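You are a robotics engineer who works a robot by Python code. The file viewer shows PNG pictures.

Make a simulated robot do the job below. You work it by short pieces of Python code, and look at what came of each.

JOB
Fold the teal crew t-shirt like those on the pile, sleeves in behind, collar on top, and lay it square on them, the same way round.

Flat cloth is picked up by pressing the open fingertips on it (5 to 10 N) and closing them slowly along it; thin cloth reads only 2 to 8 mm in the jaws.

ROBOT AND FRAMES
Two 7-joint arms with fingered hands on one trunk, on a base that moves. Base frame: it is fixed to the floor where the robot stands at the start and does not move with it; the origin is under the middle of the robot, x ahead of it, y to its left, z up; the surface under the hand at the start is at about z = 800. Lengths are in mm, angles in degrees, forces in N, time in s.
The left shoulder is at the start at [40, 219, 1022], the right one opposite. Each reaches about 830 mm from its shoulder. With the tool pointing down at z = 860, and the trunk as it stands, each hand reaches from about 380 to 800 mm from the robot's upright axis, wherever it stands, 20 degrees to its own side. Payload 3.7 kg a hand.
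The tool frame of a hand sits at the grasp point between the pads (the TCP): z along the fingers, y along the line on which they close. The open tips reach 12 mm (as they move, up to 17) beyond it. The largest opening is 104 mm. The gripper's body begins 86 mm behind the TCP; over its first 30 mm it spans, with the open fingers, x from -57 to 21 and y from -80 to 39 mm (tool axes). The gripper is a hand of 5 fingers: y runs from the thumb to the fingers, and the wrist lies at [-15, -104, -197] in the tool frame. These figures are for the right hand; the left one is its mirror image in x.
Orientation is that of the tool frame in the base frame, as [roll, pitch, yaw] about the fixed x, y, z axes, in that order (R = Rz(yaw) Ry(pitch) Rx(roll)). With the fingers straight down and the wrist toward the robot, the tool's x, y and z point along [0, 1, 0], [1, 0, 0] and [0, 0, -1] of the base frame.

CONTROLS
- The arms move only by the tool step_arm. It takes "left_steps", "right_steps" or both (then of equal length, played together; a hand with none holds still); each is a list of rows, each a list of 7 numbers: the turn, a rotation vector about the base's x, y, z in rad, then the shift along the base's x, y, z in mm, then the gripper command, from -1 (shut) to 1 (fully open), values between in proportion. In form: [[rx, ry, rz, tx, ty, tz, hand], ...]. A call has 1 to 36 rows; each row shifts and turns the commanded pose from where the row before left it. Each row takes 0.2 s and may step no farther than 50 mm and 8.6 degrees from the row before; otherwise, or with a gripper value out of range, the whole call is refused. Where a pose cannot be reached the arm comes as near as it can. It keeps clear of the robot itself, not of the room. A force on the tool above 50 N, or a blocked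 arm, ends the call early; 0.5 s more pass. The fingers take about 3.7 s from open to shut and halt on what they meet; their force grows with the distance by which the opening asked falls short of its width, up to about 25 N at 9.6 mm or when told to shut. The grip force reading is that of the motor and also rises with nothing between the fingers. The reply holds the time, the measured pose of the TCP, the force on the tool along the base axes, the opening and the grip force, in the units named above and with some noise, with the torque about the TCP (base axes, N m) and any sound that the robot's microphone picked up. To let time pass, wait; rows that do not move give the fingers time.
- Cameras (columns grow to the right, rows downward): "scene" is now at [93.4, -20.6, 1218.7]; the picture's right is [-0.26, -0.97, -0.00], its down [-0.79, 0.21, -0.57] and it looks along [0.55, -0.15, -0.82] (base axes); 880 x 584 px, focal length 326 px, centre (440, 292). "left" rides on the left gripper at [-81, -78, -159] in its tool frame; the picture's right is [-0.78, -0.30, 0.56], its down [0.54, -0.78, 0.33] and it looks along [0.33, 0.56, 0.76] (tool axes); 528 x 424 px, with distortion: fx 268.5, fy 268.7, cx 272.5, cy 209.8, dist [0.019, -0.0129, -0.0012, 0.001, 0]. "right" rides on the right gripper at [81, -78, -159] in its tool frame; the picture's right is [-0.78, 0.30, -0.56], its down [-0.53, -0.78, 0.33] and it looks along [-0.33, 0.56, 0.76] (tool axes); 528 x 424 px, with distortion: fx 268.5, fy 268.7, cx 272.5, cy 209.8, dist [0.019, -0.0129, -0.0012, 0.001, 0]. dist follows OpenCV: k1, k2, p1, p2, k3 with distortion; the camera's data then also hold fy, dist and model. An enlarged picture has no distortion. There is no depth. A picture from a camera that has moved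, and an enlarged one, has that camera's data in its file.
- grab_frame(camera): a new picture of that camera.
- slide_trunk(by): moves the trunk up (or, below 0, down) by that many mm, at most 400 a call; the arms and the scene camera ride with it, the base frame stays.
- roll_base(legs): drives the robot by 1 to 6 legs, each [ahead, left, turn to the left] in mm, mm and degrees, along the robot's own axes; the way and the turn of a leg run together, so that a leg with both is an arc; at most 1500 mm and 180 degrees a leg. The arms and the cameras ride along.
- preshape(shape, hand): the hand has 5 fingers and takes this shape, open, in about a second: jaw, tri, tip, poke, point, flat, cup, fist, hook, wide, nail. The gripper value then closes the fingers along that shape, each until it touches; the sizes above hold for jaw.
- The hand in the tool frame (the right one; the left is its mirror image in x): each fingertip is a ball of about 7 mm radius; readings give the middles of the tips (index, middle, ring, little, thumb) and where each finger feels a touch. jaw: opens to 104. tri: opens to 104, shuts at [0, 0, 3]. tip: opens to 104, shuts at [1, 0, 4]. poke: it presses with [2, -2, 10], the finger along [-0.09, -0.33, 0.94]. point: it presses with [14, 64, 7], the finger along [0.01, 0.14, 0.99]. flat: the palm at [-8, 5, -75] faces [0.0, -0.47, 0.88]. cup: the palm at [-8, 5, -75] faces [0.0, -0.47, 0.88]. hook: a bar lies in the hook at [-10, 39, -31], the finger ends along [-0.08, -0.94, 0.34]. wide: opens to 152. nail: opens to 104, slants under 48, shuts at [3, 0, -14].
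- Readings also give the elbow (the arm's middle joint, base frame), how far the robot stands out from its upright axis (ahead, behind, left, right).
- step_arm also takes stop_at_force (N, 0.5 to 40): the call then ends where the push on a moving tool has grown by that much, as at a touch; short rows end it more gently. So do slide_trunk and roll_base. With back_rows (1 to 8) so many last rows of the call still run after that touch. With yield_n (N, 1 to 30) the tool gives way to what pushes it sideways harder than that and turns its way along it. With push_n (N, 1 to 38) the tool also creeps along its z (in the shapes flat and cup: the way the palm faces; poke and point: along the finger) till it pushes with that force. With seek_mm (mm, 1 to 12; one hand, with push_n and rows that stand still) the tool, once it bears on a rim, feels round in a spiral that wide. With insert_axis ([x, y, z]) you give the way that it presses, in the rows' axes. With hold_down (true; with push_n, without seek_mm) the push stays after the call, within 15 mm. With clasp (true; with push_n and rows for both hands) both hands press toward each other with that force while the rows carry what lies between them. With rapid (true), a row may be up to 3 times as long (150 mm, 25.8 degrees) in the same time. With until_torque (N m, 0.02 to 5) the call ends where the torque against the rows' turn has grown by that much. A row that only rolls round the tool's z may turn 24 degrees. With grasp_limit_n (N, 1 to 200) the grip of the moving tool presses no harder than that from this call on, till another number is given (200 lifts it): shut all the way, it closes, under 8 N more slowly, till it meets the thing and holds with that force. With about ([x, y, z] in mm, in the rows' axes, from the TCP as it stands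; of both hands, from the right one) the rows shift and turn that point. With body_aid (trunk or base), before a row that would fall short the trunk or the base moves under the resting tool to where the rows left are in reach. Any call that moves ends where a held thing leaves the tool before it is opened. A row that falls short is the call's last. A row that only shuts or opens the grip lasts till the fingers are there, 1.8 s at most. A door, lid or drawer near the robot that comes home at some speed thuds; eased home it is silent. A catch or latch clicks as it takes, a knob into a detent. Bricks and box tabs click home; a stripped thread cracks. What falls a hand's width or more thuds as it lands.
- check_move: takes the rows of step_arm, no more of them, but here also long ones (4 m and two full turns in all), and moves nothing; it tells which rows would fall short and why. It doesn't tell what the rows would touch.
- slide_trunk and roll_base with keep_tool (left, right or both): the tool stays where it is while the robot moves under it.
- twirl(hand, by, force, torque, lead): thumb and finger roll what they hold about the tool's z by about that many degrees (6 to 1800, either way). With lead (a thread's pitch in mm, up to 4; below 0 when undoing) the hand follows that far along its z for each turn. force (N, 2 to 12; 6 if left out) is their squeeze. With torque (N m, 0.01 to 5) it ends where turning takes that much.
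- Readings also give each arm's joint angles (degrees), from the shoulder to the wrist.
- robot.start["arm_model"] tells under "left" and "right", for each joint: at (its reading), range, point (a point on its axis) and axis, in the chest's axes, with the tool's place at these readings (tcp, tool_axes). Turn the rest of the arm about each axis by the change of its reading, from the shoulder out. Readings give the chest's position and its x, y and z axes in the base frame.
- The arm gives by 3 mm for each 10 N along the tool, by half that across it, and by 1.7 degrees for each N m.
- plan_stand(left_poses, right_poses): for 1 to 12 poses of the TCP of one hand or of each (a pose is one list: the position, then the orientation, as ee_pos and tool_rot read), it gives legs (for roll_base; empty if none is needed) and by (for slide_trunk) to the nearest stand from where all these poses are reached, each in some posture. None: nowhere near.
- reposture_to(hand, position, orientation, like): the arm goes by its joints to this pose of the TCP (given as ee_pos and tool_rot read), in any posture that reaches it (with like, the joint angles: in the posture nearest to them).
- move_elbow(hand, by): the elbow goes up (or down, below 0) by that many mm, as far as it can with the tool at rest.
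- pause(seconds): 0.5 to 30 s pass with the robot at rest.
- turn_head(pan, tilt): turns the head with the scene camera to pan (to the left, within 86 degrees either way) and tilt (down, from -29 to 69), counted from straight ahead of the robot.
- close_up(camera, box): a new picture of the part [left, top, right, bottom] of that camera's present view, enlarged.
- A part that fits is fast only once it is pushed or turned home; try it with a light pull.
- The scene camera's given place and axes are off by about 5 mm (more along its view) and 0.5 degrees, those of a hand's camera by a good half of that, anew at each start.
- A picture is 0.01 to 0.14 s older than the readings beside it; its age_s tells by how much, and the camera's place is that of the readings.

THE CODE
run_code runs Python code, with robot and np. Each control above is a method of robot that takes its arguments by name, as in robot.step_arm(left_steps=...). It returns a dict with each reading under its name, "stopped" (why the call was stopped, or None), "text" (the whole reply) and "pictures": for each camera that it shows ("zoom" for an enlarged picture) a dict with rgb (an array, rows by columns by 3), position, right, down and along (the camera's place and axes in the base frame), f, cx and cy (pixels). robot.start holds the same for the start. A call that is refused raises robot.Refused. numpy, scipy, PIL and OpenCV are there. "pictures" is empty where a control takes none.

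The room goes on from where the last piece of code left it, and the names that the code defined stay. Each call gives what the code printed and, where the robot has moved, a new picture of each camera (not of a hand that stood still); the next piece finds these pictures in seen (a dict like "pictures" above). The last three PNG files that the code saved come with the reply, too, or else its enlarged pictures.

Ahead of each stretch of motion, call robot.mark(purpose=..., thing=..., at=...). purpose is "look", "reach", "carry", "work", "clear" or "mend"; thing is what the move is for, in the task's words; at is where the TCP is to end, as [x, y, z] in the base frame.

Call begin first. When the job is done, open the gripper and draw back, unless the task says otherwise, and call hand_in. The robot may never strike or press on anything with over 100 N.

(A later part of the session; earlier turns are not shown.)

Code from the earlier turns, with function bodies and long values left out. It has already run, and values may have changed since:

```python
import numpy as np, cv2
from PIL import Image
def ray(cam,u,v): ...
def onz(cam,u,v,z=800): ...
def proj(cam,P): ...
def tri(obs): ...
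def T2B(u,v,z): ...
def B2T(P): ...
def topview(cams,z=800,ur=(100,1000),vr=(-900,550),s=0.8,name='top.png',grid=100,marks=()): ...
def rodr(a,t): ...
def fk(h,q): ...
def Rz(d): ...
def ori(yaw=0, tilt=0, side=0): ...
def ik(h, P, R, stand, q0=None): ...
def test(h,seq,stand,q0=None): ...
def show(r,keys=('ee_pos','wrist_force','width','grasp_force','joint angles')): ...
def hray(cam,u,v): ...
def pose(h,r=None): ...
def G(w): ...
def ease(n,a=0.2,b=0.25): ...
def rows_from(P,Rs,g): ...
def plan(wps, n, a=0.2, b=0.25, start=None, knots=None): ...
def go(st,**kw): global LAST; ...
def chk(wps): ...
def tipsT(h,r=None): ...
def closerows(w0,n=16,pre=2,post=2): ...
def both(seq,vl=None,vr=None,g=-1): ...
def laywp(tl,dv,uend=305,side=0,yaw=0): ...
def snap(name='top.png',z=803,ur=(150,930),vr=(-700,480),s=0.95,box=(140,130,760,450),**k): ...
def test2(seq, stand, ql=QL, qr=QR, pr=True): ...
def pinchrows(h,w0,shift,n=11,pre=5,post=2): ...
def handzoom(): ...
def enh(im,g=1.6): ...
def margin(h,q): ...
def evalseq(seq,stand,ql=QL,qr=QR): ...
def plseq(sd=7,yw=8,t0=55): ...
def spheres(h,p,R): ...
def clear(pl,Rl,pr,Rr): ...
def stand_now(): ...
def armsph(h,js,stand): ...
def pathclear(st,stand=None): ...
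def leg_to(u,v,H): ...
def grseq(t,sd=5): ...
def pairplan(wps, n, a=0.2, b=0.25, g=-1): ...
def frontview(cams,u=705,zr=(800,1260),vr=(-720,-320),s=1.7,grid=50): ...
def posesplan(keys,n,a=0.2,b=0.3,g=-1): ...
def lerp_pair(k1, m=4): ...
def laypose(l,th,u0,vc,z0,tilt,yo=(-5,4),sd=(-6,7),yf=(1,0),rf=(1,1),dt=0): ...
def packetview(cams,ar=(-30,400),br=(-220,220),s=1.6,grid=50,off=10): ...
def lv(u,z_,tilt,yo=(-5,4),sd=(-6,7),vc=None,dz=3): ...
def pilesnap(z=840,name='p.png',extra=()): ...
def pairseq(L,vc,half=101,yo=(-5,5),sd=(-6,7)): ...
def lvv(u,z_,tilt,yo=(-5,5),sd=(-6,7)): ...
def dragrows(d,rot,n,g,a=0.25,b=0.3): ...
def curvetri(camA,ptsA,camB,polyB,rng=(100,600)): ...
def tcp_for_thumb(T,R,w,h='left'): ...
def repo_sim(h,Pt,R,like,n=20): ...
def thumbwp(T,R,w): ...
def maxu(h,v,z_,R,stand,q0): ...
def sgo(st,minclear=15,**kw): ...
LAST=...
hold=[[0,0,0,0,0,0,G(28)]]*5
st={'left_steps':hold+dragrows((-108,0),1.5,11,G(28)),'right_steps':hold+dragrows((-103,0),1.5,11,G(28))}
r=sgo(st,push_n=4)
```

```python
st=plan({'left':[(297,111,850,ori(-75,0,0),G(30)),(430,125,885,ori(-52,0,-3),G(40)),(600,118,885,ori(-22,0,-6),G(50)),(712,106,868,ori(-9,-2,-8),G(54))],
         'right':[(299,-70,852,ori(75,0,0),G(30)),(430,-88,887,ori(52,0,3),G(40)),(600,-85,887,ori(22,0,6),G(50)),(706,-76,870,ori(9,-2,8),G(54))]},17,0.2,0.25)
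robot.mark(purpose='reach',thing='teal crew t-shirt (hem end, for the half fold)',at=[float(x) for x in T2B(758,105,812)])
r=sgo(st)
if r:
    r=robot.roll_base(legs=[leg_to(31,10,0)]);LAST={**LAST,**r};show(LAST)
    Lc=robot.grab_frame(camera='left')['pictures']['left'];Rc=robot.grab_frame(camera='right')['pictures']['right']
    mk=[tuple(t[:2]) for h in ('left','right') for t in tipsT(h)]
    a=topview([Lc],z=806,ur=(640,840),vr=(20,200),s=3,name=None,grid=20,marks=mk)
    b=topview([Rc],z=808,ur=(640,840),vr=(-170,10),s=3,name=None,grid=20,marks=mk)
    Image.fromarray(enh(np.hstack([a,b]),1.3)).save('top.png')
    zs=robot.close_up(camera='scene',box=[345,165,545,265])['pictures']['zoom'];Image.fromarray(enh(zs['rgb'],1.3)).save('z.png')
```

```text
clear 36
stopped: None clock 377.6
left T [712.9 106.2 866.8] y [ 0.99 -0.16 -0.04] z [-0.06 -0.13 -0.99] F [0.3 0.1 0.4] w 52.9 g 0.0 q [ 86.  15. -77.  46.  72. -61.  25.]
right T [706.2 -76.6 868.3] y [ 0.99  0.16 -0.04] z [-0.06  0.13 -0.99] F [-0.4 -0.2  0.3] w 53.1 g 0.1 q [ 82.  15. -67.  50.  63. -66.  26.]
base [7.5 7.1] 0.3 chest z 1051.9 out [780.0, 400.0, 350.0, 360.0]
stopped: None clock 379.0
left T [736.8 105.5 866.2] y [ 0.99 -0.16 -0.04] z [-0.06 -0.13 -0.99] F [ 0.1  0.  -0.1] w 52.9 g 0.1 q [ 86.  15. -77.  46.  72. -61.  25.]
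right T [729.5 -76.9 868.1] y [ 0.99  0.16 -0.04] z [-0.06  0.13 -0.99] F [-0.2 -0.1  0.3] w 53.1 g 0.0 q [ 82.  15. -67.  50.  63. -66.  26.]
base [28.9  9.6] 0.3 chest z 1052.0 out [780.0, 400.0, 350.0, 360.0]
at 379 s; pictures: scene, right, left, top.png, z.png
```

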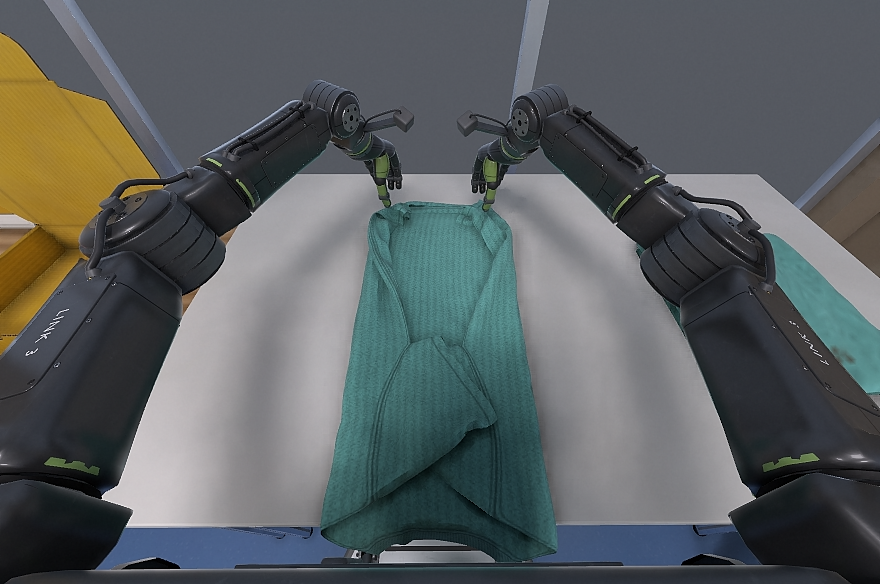

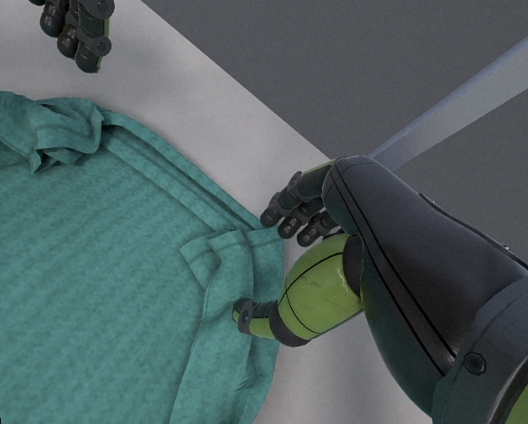

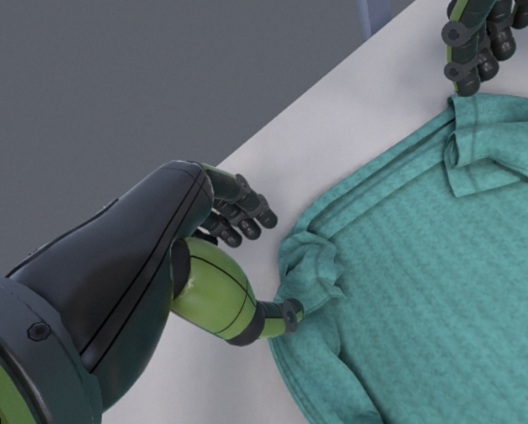

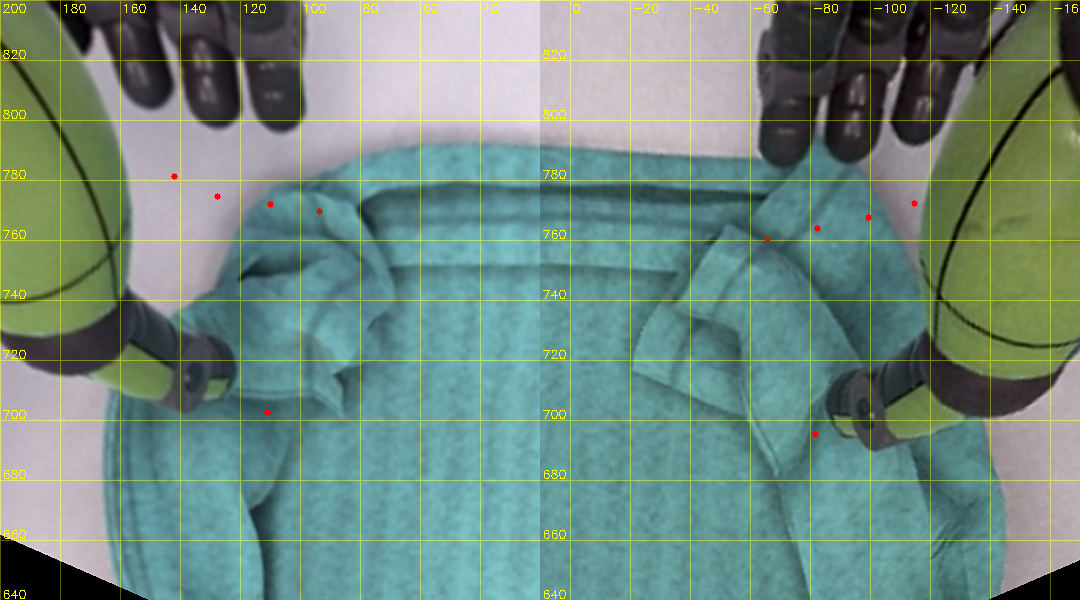

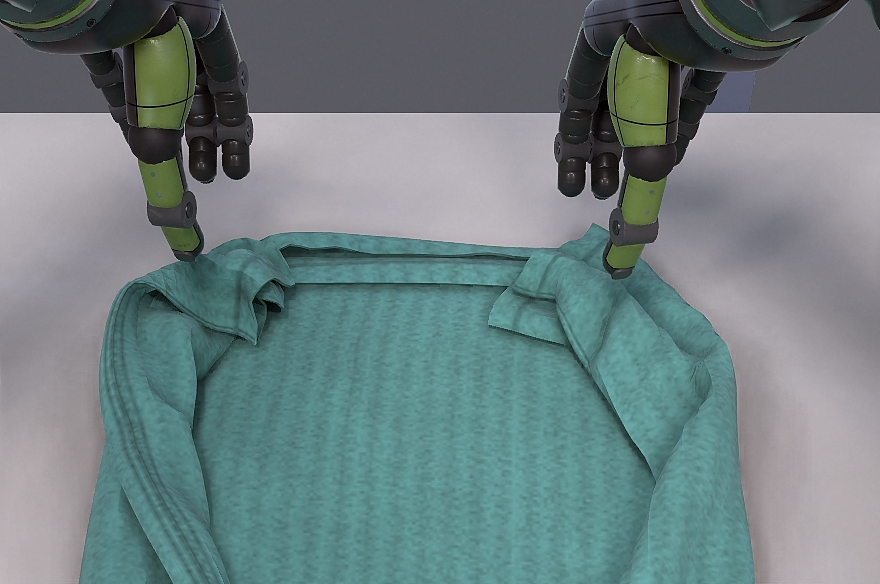

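```python
Rl=ori(-9,-5,-8);Rr=ori(9,-5,8)
st=plan({'left':[(752,104,848,ori(-9,-4,-8),G(56)),(755,103,820,Rl,G(56))],'right':[(756,-74,850,ori(9,-4,8),G(56)),(760,-73,822,Rr,G(56))]},6,0.25,0.4)
r=sgo(st)
if r:
    print(np.round(tipsT('left')),np.round(tipsT('right')))
    zl=robot.close_up(camera='left',box=[190,170,390,340])['pictures']['zoom']
    zr=robot.close_up(camera='right',box=[150,170,350,340])['pictures']['zoom']
    Image.fromarray(enh(np.hstack([zl['rgb'],zr['rgb']]),1.4)).save('a.png')
```

```text
clear 29
stopped: None clock 381.4
left T [754.2 102.9 820.4] y [ 0.98 -0.16 -0.09] z [-0.11 -0.13 -0.99] F [0.3 0.3 0. ] w 54.5 g 0.0 q [ 84.   4. -74.  23.  76. -58.  12.]
right T [758.9 -72.7 820.8] y [ 0.98  0.17 -0.09] z [-0.11  0.12 -0.99] F [-0.2  0.   0.8] w 55.0 g 0.0 q [ 84.  -1. -60.  14.  64. -58.   5.]
base [28.9  9.7] 0.3 chest z 1053.2 out [800.0, 400.0, 290.0, 280.0]
[[788.  90. 815.]
 [790. 107. 812.]
 [793. 125. 814.]
 [800. 140. 824.]
 [718. 109. 821.]] [[ 791.  -62.  815.]
 [ 795.  -77.  813.]
 [ 798.  -94.  814.]
 [ 803. -110.  824.]
 [ 724.  -79.  821.]]
at 381 s; pictures: scene, right, left, a.png
```

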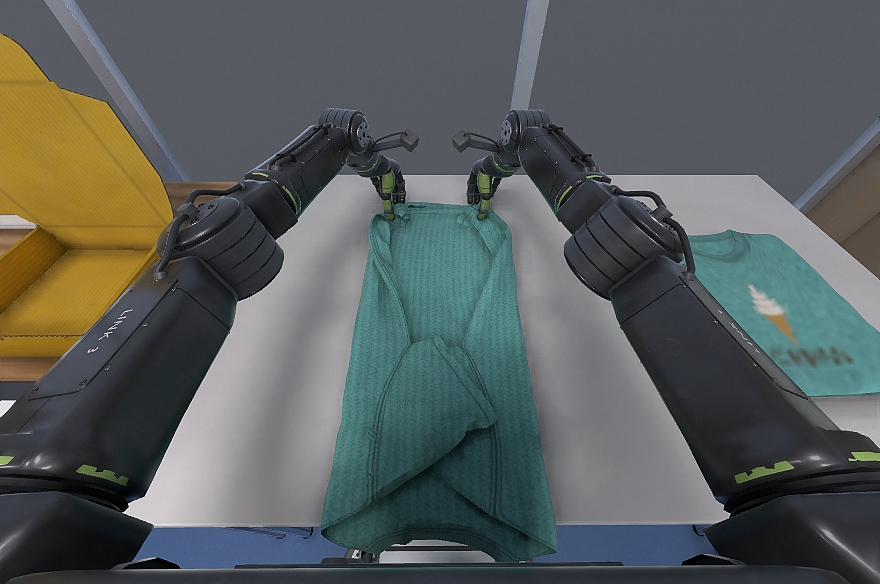

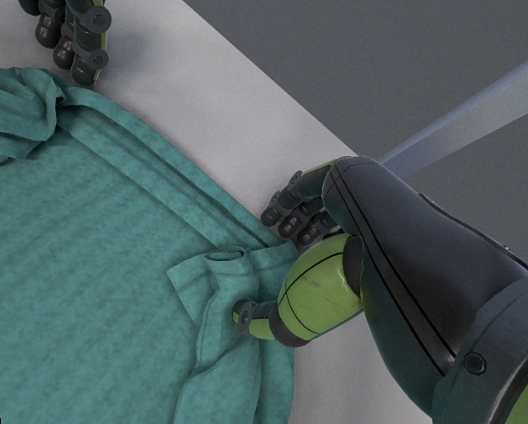

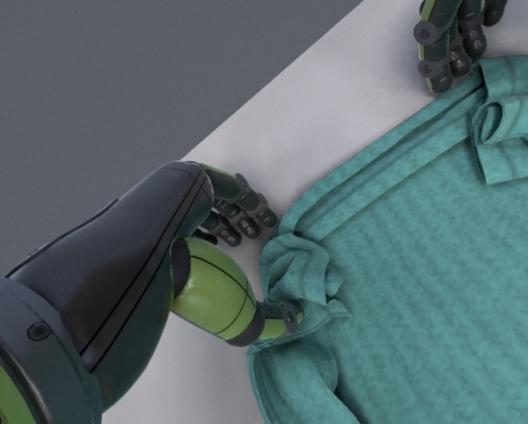

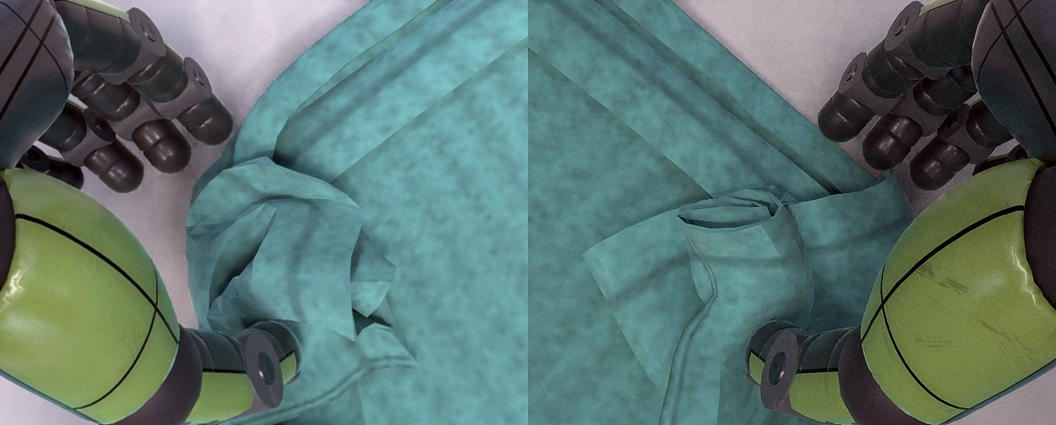

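```python
r=go({'left_steps':pinchrows('left',56,-24,n=13,pre=5,post=2),'right_steps':pinchrows('right',56,-24,n=13,pre=5,post=2)},push_n=7)
if not r['stopped']:
    pl=B2T(pose('left')[0]);pr=B2T(pose('right')[0])
    robot.mark(purpose='work',thing='teal crew t-shirt (half fold, hem to the shoulders)',at=[float(x) for x in T2B(178,105,830)])
    st=plan({'left':[(pl[0]-12,pl[1],pl[2]+24,ori(-10,-2,-8),-1),(pl[0]-75,pl[1],pl[2]+85,ori(-12,4,-8),-1)],'right':[(pr[0]-12,pr[1],pr[2]+24,ori(10,-2,8),-1),(pr[0]-75,pr[1],pr[2]+85,ori(12,4,8),-1)]},7,0.3,0.2)
    r=sgo(st)
zs=robot.close_up(camera='scene',box=[325,140,565,330])['pictures']['zoom'];Image.fromarray(enh(zs['rgb'],1.3)).save('z.png')
```

```text
stopped: None clock 385.9
left T [728.2 103.6 812.3] y [ 0.98 -0.17 -0.08] z [-0.1  -0.12 -0.99] F [ 2.4 -1.2  7.2] w 13.3 g 25.2 q [ 81.  14. -77.  45.  71. -59.  24.]
right T [734.2 -74.4 816.4] y [ 0.98  0.17 -0.08] z [-0.1   0.13 -0.99] F [1.4 1.2 7.8] w 11.0 g 25.0 q [ 77.  10. -62.  41.  60. -63.  20.]
base [28.9  9.6] 0.3 chest z 1053.6 out [760.0, 400.0, 350.0, 340.0]
clear 33
stopped: None clock 388.6
left T [653.7 105.2 890.7] y [ 0.98 -0.2   0.06] z [ 0.03 -0.14 -0.99] F [ 0.6 -0.4  0. ] w 11.5 g 25.3 q [ 83.  32. -75.  84.  62. -65.  45.]
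right T [658.3 -75.3 895.5] y [0.98 0.2  0.06] z [ 0.03  0.15 -0.99] F [-0.1  0.3  0. ] w 7.6 g 11.4 q [ 75.  27. -60.  83.  54. -74.  40.]
base [28.9  9.7] 0.3 chest z 1053.4 out [680.0, 400.0, 440.0, 430.0]
at 389 s; pictures: scene, right, left, z.png
```

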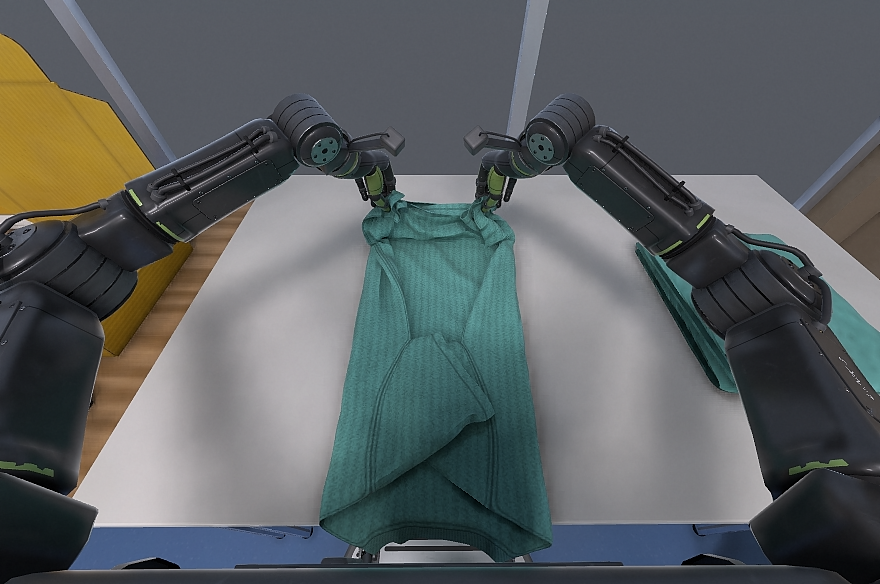

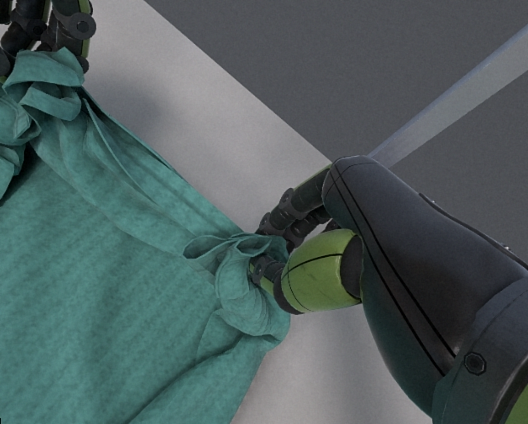

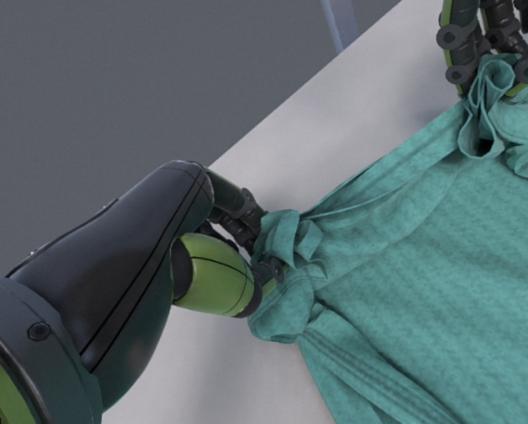

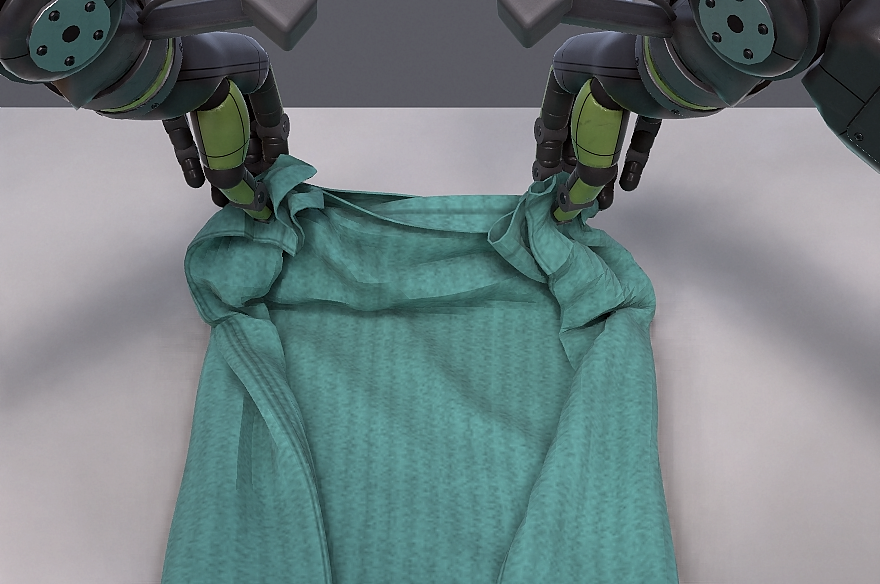

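```python
st=plan({'left':[(555,103,992,ori(-13,13,-7),-1),(452,102,1094,ori(-13,24,-6),-1)],'right':[(557,-71,996,ori(13,13,7),-1),(448,-68,1101,ori(13,24,6),-1)]},11,0.15,0.3)
r=sgo(st)
if r:
    ql=LAST['left_joint angles'];qr=LAST['right_joint angles']
    L=[(452,1094,24),(360,1005,35),(260,905,48),(180,830,60),(120,820,60),(150,812,60),(200,900,60),(330,1150,40)]
    for bu,cz in ((-290,1053),(-290,1110),(-270,1110)): print(bu,cz,evalseq(pairseq(L,17,88,(-12,12),(-5,5)),(bu,15,0,cz),ql,qr))
    zs=robot.close_up(camera='scene',box=[290,60,600,400])['pictures']['zoom'];Image.fromarray(enh(zs['rgb'],1.3)).save('z.png')
```

```text
clear 44
stopped: None clock 391.4
left T [ 452.3  101.8 1094.2] y [ 0.9  -0.16  0.4 ] z [ 0.37 -0.19 -0.91] F [ 0.3 -0.1 -0.3] w 9.9 g 25.4 q [105.  45. -62. 132.  66. -91.  75.]
right T [ 448.2  -68.5 1101.1] y [0.9  0.16 0.4 ] z [ 0.37  0.18 -0.91] F [ 0.3 -0.4 -0.3] w 3.0 g 11.0 q [  96.   37.  -51.  131.   62. -102.   72.]
base [28.9  9.7] 0.3 chest z 1051.8 out [460.0, 400.0, 500.0, 480.0]
-290 1053 0(j4 50)/0(37,j2)  0(j4 98)/0(45,j4)  0(j4 123)/0(20,j4)  0(j4 126)/0(18,j4)  0(j4 132)/0(11,j4)  0(j4 127)/0(16,j4)  0(j4 132)/0(12,j4)  0(j4 99)/0(38,j6)
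-290 1110 0(j4 57)/0(40,j2)  0(j4 99)/0(45,j4)  0(j4 119)/0(25,j4)  0(j4 116)/0(27,j4)  0(j4 122)/0(22,j4)  0(j4 117)/0(27,j4)  0(j4 125)/0(19,j4)  0(j4 104)/0(40,j4)
-270 1110 0(j4 65)/0(43,j2)  0(j4 104)/0(39,j4)  0(j4 123)/0(21,j4)  0(j4 119)/0(24,j4)  0(j4 124)/0(20,j4)  0(j4 119)/0(24,j4)  0(j4 128)/0(16,j4)  0(j4 109)/0(35,j4)
at 392 s; pictures: scene, right, left, z.png
```

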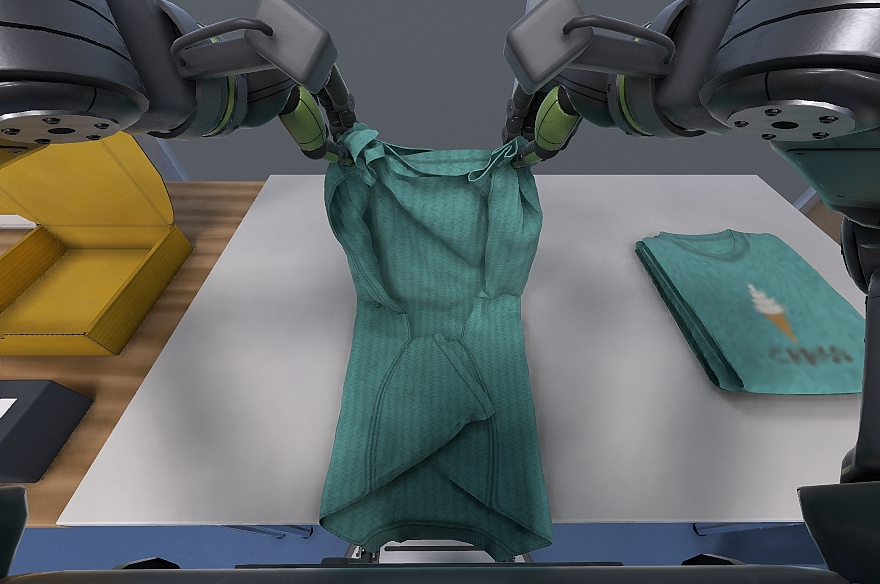

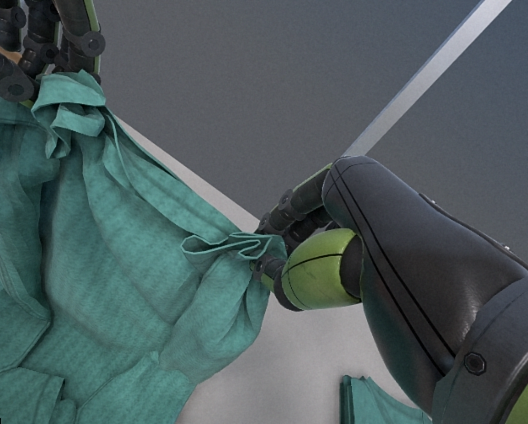

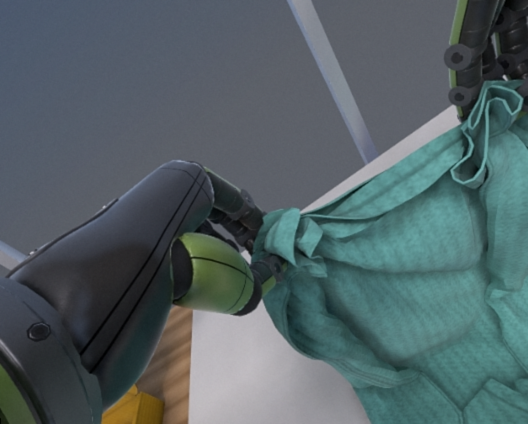

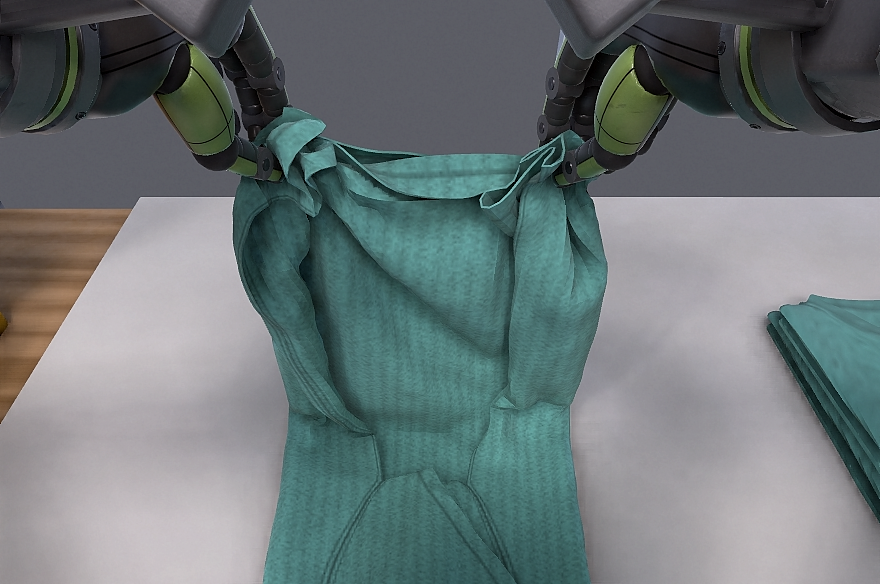

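```python
print([B2T(onz(zs,x,y,808)).round() for x,y in ((290,410),(372,432),(440,425),(500,405),(570,405))])
r=robot.roll_base(legs=[leg_to(-285,16,0)],keep_tool='both');LAST={**LAST,**r};show(LAST)
r=robot.slide_trunk(by=57,keep_tool='both');LAST={**LAST,**r};show(LAST)
S,ZS=snap(box=(340,170,540,370),ur=(80,620),vr=(-230,280),s=1.7,grid=50,z=805)
Image.fromarray(enh(ZS['rgb'],1.3)).save('z.png')
```

```text
[array([493., 158., 808.]), array([465.,  72., 808.]), array([474.,   4., 808.]), array([500., -58., 808.]), array([ 500., -130.,  808.])]
stopped: None clock 398.6
left T [ 448.9  101.4 1093.9] y [ 0.9  -0.16  0.41] z [ 0.38 -0.19 -0.91] F [ 0.4 -0.1 -0.3] w 9.7 g 25.3 q [ 99.  18. -68.  55.  61. -58.  30.]
right T [ 445.4  -67.9 1100.8] y [0.9  0.17 0.4 ] z [ 0.37  0.18 -0.91] F [ 0.3 -0.4 -0.2] w 3.0 g 10.9 q [ 96.  16. -57.  55.  53. -63.  26.]
base [-285.1   18.4] 0.1 chest z 1051.2 out [780.0, 400.0, 380.0, 370.0]
stopped: None clock 400.4
left T [ 449.3  101.6 1093. ] y [ 0.9  -0.16  0.41] z [ 0.38 -0.19 -0.91] F [ 0.7 -0.2 -0.4] w 9.7 g 25.4 q [ 93.  21. -71.  62.  56. -54.  36.]
right T [ 445.   -68.  1100.3] y [0.9  0.17 0.4 ] z [ 0.37  0.18 -0.91] F [ 0.  -0.5 -0.2] w 3.0 g 10.6 q [ 88.  19. -58.  63.  50. -60.  30.]
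base [-285.    18.4] 0.1 chest z 1108.9 out [780.0, 370.0, 390.0, 390.0]
at 401 s; pictures: scene, top.png, z.png
```

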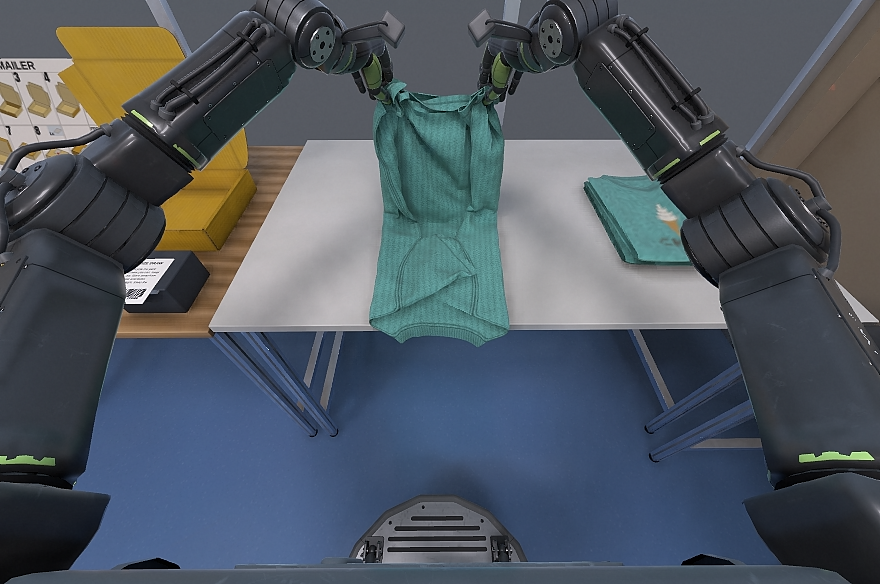

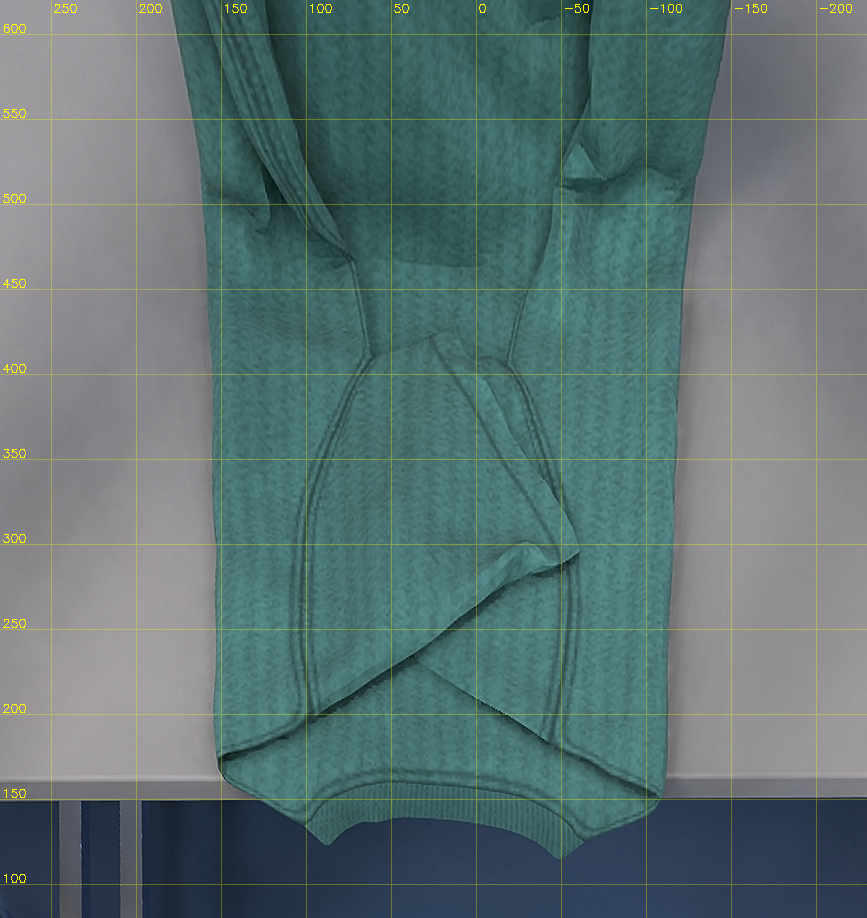

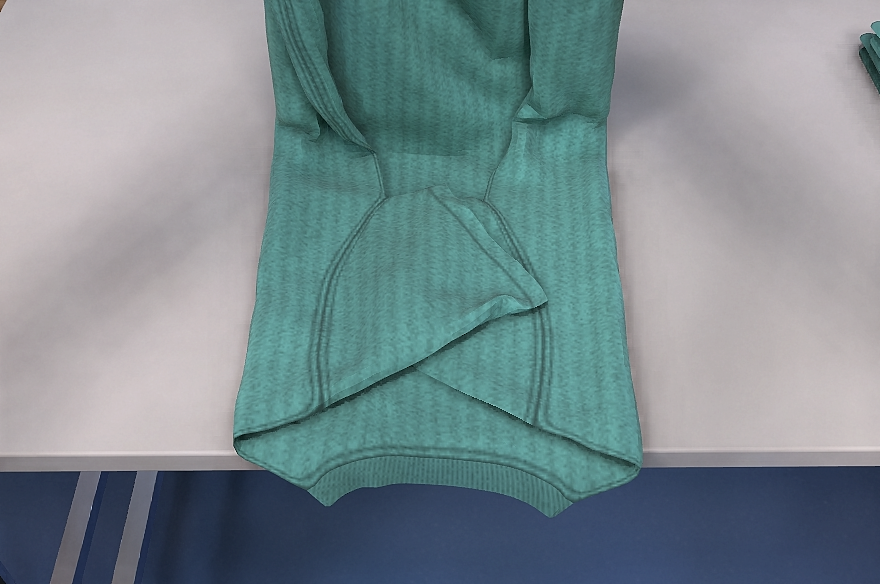

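```python
st=plan({'left':[(368,103,1016,ori(-12,35,-5),-1),(275,104,922,ori(-11,47,-5),-1),(198,105,846,ori(-10,56,-4),-1)],
         'right':[(362,-67,1021,ori(12,35,5),-1),(268,-66,926,ori(11,47,5),-1),(190,-65,849,ori(10,56,4),-1)]},15,0.2,0.3)
r=sgo(st)
if r:
    S,ZS=snap(box=(330,180,550,370),ur=(80,620),vr=(-230,280),s=1.7,grid=50,z=808)
    Image.fromarray(enh(ZS['rgb'],1.3)).save('z.png')
```

```text
clear 22
stopped: None clock 404.3
left T [196.9 104.8 846.6] y [ 0.56 -0.04  0.83] z [ 0.81 -0.19 -0.56] F [ 1.  -0.2  0.1] w 9.7 g 24.9 q [ 36.  43. -81. 121. -54. -67. 101.]
right T [189.3 -64.9 849.9] y [0.56 0.04 0.83] z [ 0.81  0.18 -0.56] F [ 0.4 -0.3  0.1] w 0.9 g 11.5 q [ 22.  40. -66. 122. -56. -59.  93.]
base [-285.    18.4] 0.1 chest z 1108.1 out [510.0, 380.0, 490.0, 480.0]
at 404 s; pictures: scene, right, left, top.png, z.png
```

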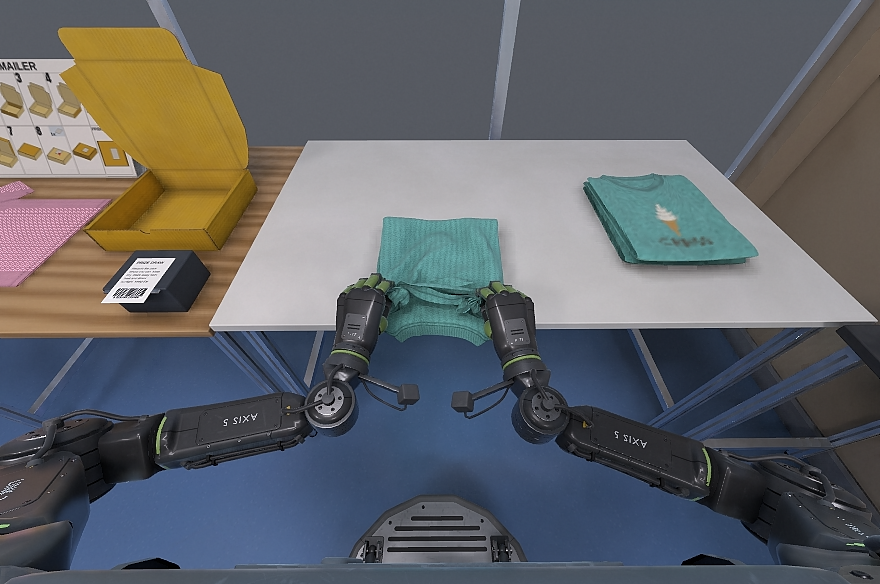

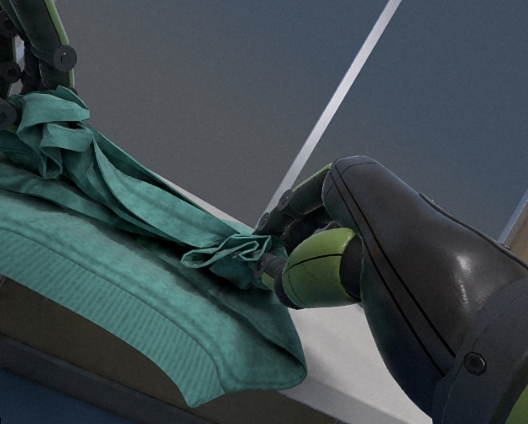

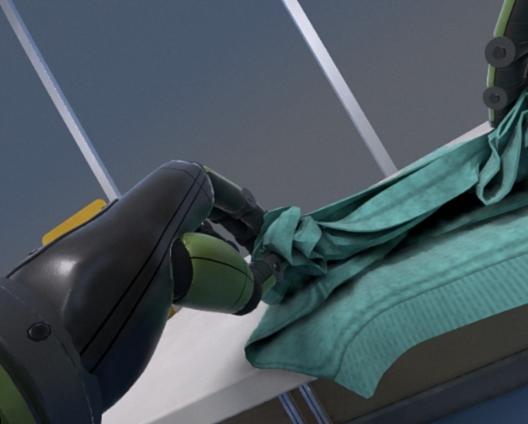

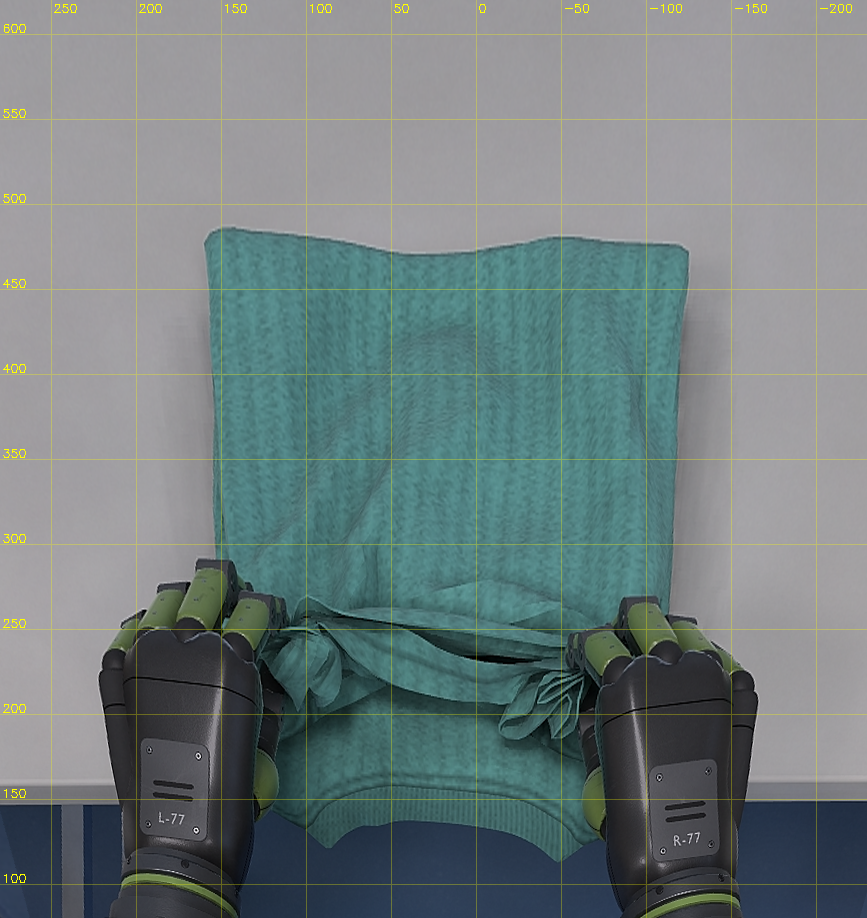

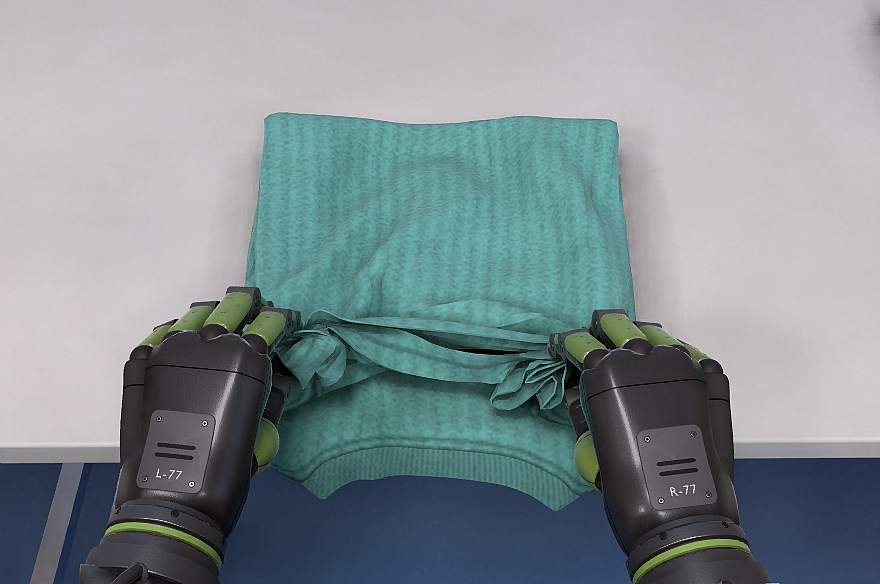

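```python
st=plan({'left':[(183,107,833,ori(-10,52,-4),-1)],'right':[(175,-67,836,ori(10,52,4),-1)]},4,0.2,0.4)
r=sgo(st,minclear=12)
if r:
    Rl=ori(-10,52,-4);T0=tipsT('left')[4];print(np.round(T0))
    wl=[thumbwp((T0[0]-3,T0[1]+1,T0[2]-1),Rl,30),thumbwp((T0[0]-22,T0[1]+4,T0[2]-1),Rl,48),thumbwp((128,114,818),Rl,60)]
    st=plan({'left':wl},11,0.0,0.25,knots=np.array([0,0.42,0.68,1.0]))
    robot.mark(purpose='reach',thing='teal crew t-shirt (all layers at the left shoulder)',at=[float(x) for x in T2B(192,112,822)])
    r=sgo(st,minclear=12)
    zl=robot.close_up(camera='left',box=[200,150,500,400])['pictures']['zoom'];Image.fromarray(enh(zl['rgb'],1.3)).resize((1056,850),Image.BICUBIC).save('a.png')
    zs=robot.close_up(camera='scene',box=[345,255,535,370])['pictures']['zoom'];Image.fromarray(enh(zs['rgb'],1.3)).save('z.png')
```

```text
clear 23
stopped: None clock 405.7
left T [183.  107.2 833.7] y [ 0.61 -0.05  0.79] z [ 0.77 -0.18 -0.61] F [ 0.5 -0.5  0.2] w 9.7 g 24.9 q [ 34.  44. -81. 123. -51. -68.  99.]
right T [174.4 -66.7 836.5] y [0.62 0.05 0.79] z [ 0.77  0.18 -0.61] F [ 0.6 -0.4  0.3] w 0.9 g 10.6 q [ 22.  42. -68. 124. -52. -61.  91.]
base [-285.    18.4] 0.1 chest z 1108.3 out [500.0, 380.0, 490.0, 490.0]
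[181. 105. 834.]
clear 26
stopped: None clock 409.0
left T [149.5 112.4 849. ] y [ 0.62 -0.05  0.78] z [ 0.76 -0.18 -0.62] F [0.5 0.1 0.2] w 59.3 g 0.1 q [ 33.  47. -82. 130. -51. -72.  96.]
right T [174.2 -66.9 836.2] y [0.62 0.05 0.79] z [ 0.77  0.18 -0.61] F [ 0.6 -0.7  0.1] w 0.9 g 11.7 q [ 22.  42. -68. 124. -52. -61.  91.]
base [-285.    18.4] 0.1 chest z 1108.0 out [480.0, 380.0, 500.0, 490.0]
at 409 s; pictures: scene, right, left, a.png, z.png
```

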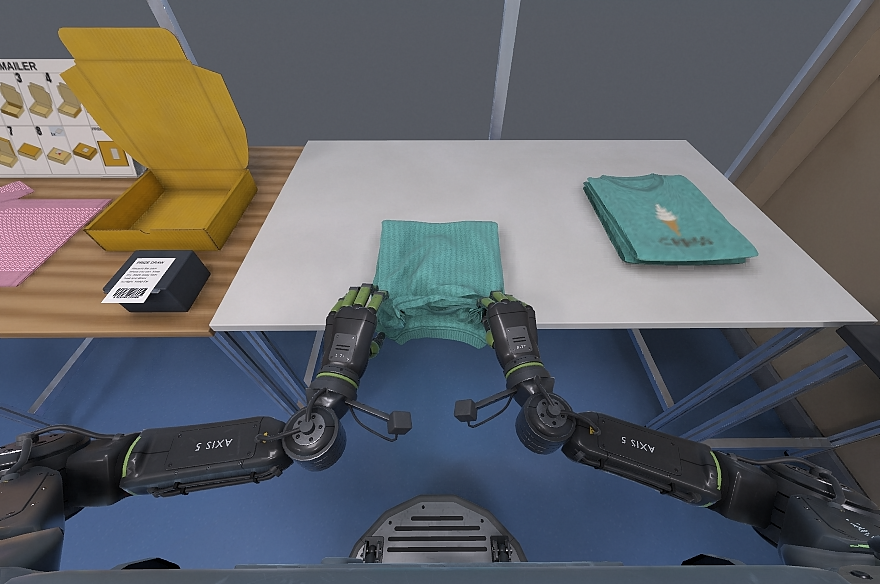

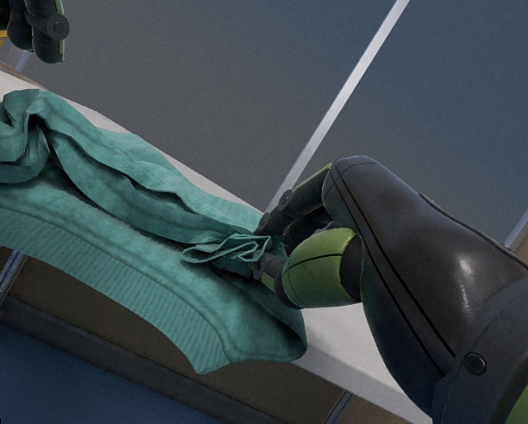

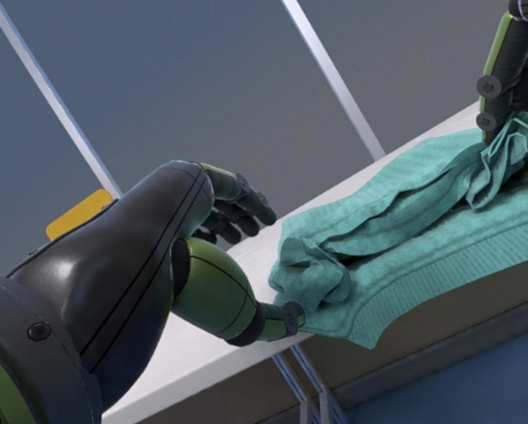

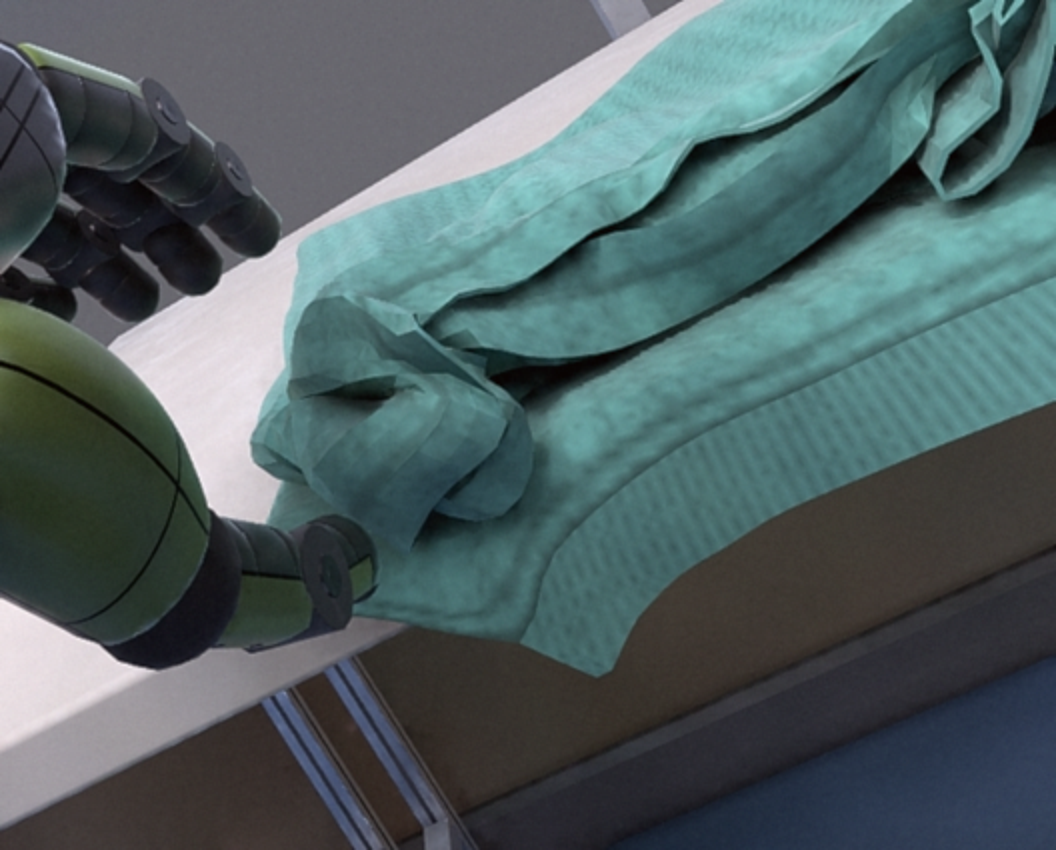

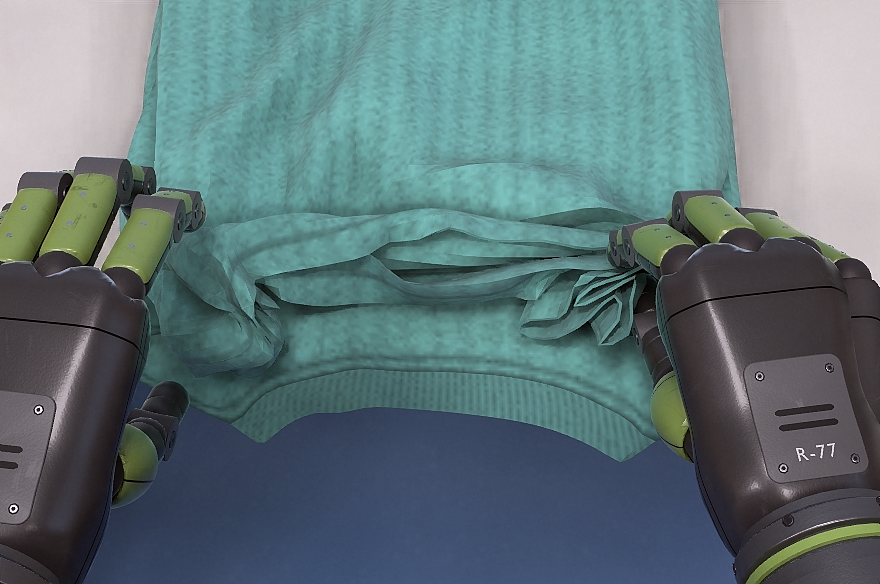

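```python
for a,b in (((600,677),(260,442)),((523,641),(232,423)),((412,551),(190,378)),((945,198),(523,336))):
    P,e=tri([(zl,a[0]/2,a[1]/2),(zs,*b)]);print(B2T(P).round(1),np.round(e).ravel())
curvetri(zl,np.array([(480,636),(440,629),(400,622),(360,613)])/2,zs,[(232,423),(205,411),(185,403),(140,382)],rng=(120,350))
curvetri(zl,np.array([(680,575),(800,508),(930,452),(1050,402)])/2,zs,[(260,442),(290,420),(330,412),(380,407),(450,412),(520,425),(580,440),(622,461)],rng=(120,450))
print('table top edge',[B2T(onz(zl,x/2,y/2,797)).round(0) for x,y in ((0,762),(120,705),(215,655))])
zr=robot.close_up(camera='right',box=[130,220,380,420])['pictures']['zoom'];Image.fromarray(enh(zr['rgb'],1.3)).resize((1056,850),Image.BICUBIC).save('b.png')
```

```text
[141.3  90.1 765. ] [-8.  3.  8.  0.]
[143.4 100.3 777.3] [-8.  4.  9. -1.]
[150.2 113.5 801.3] [-11.   6.  13.  -2.]
[159.5 -17.2 812.9] [-9.  1.  6.  4.]
[240. 318.] [138. 103. 786.] 0.1 [232. 423.]
[220.  314.5] [139. 109. 790.] 0.1 [215. 415.]
[200. 311.] [139. 115. 795.] 0.0 [198. 408.]
[180.  306.5] [139. 121. 800.] 0.1 [181. 401.]
[340.  287.5] [154.  63. 769.] 0.3 [335. 412.]
[400. 254.] [154.  35. 770.] 0.4 [401. 409.]
[465. 226.] [151.   9. 771.] 0.0 [463. 414.]
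[525. 201.] [144. -12. 774.] 0.1 [514. 424.]
table top edge [array([159., 225., 797.]), array([157., 189., 797.]), array([158., 162., 797.])]
at 409 s; pictures: b.png
```

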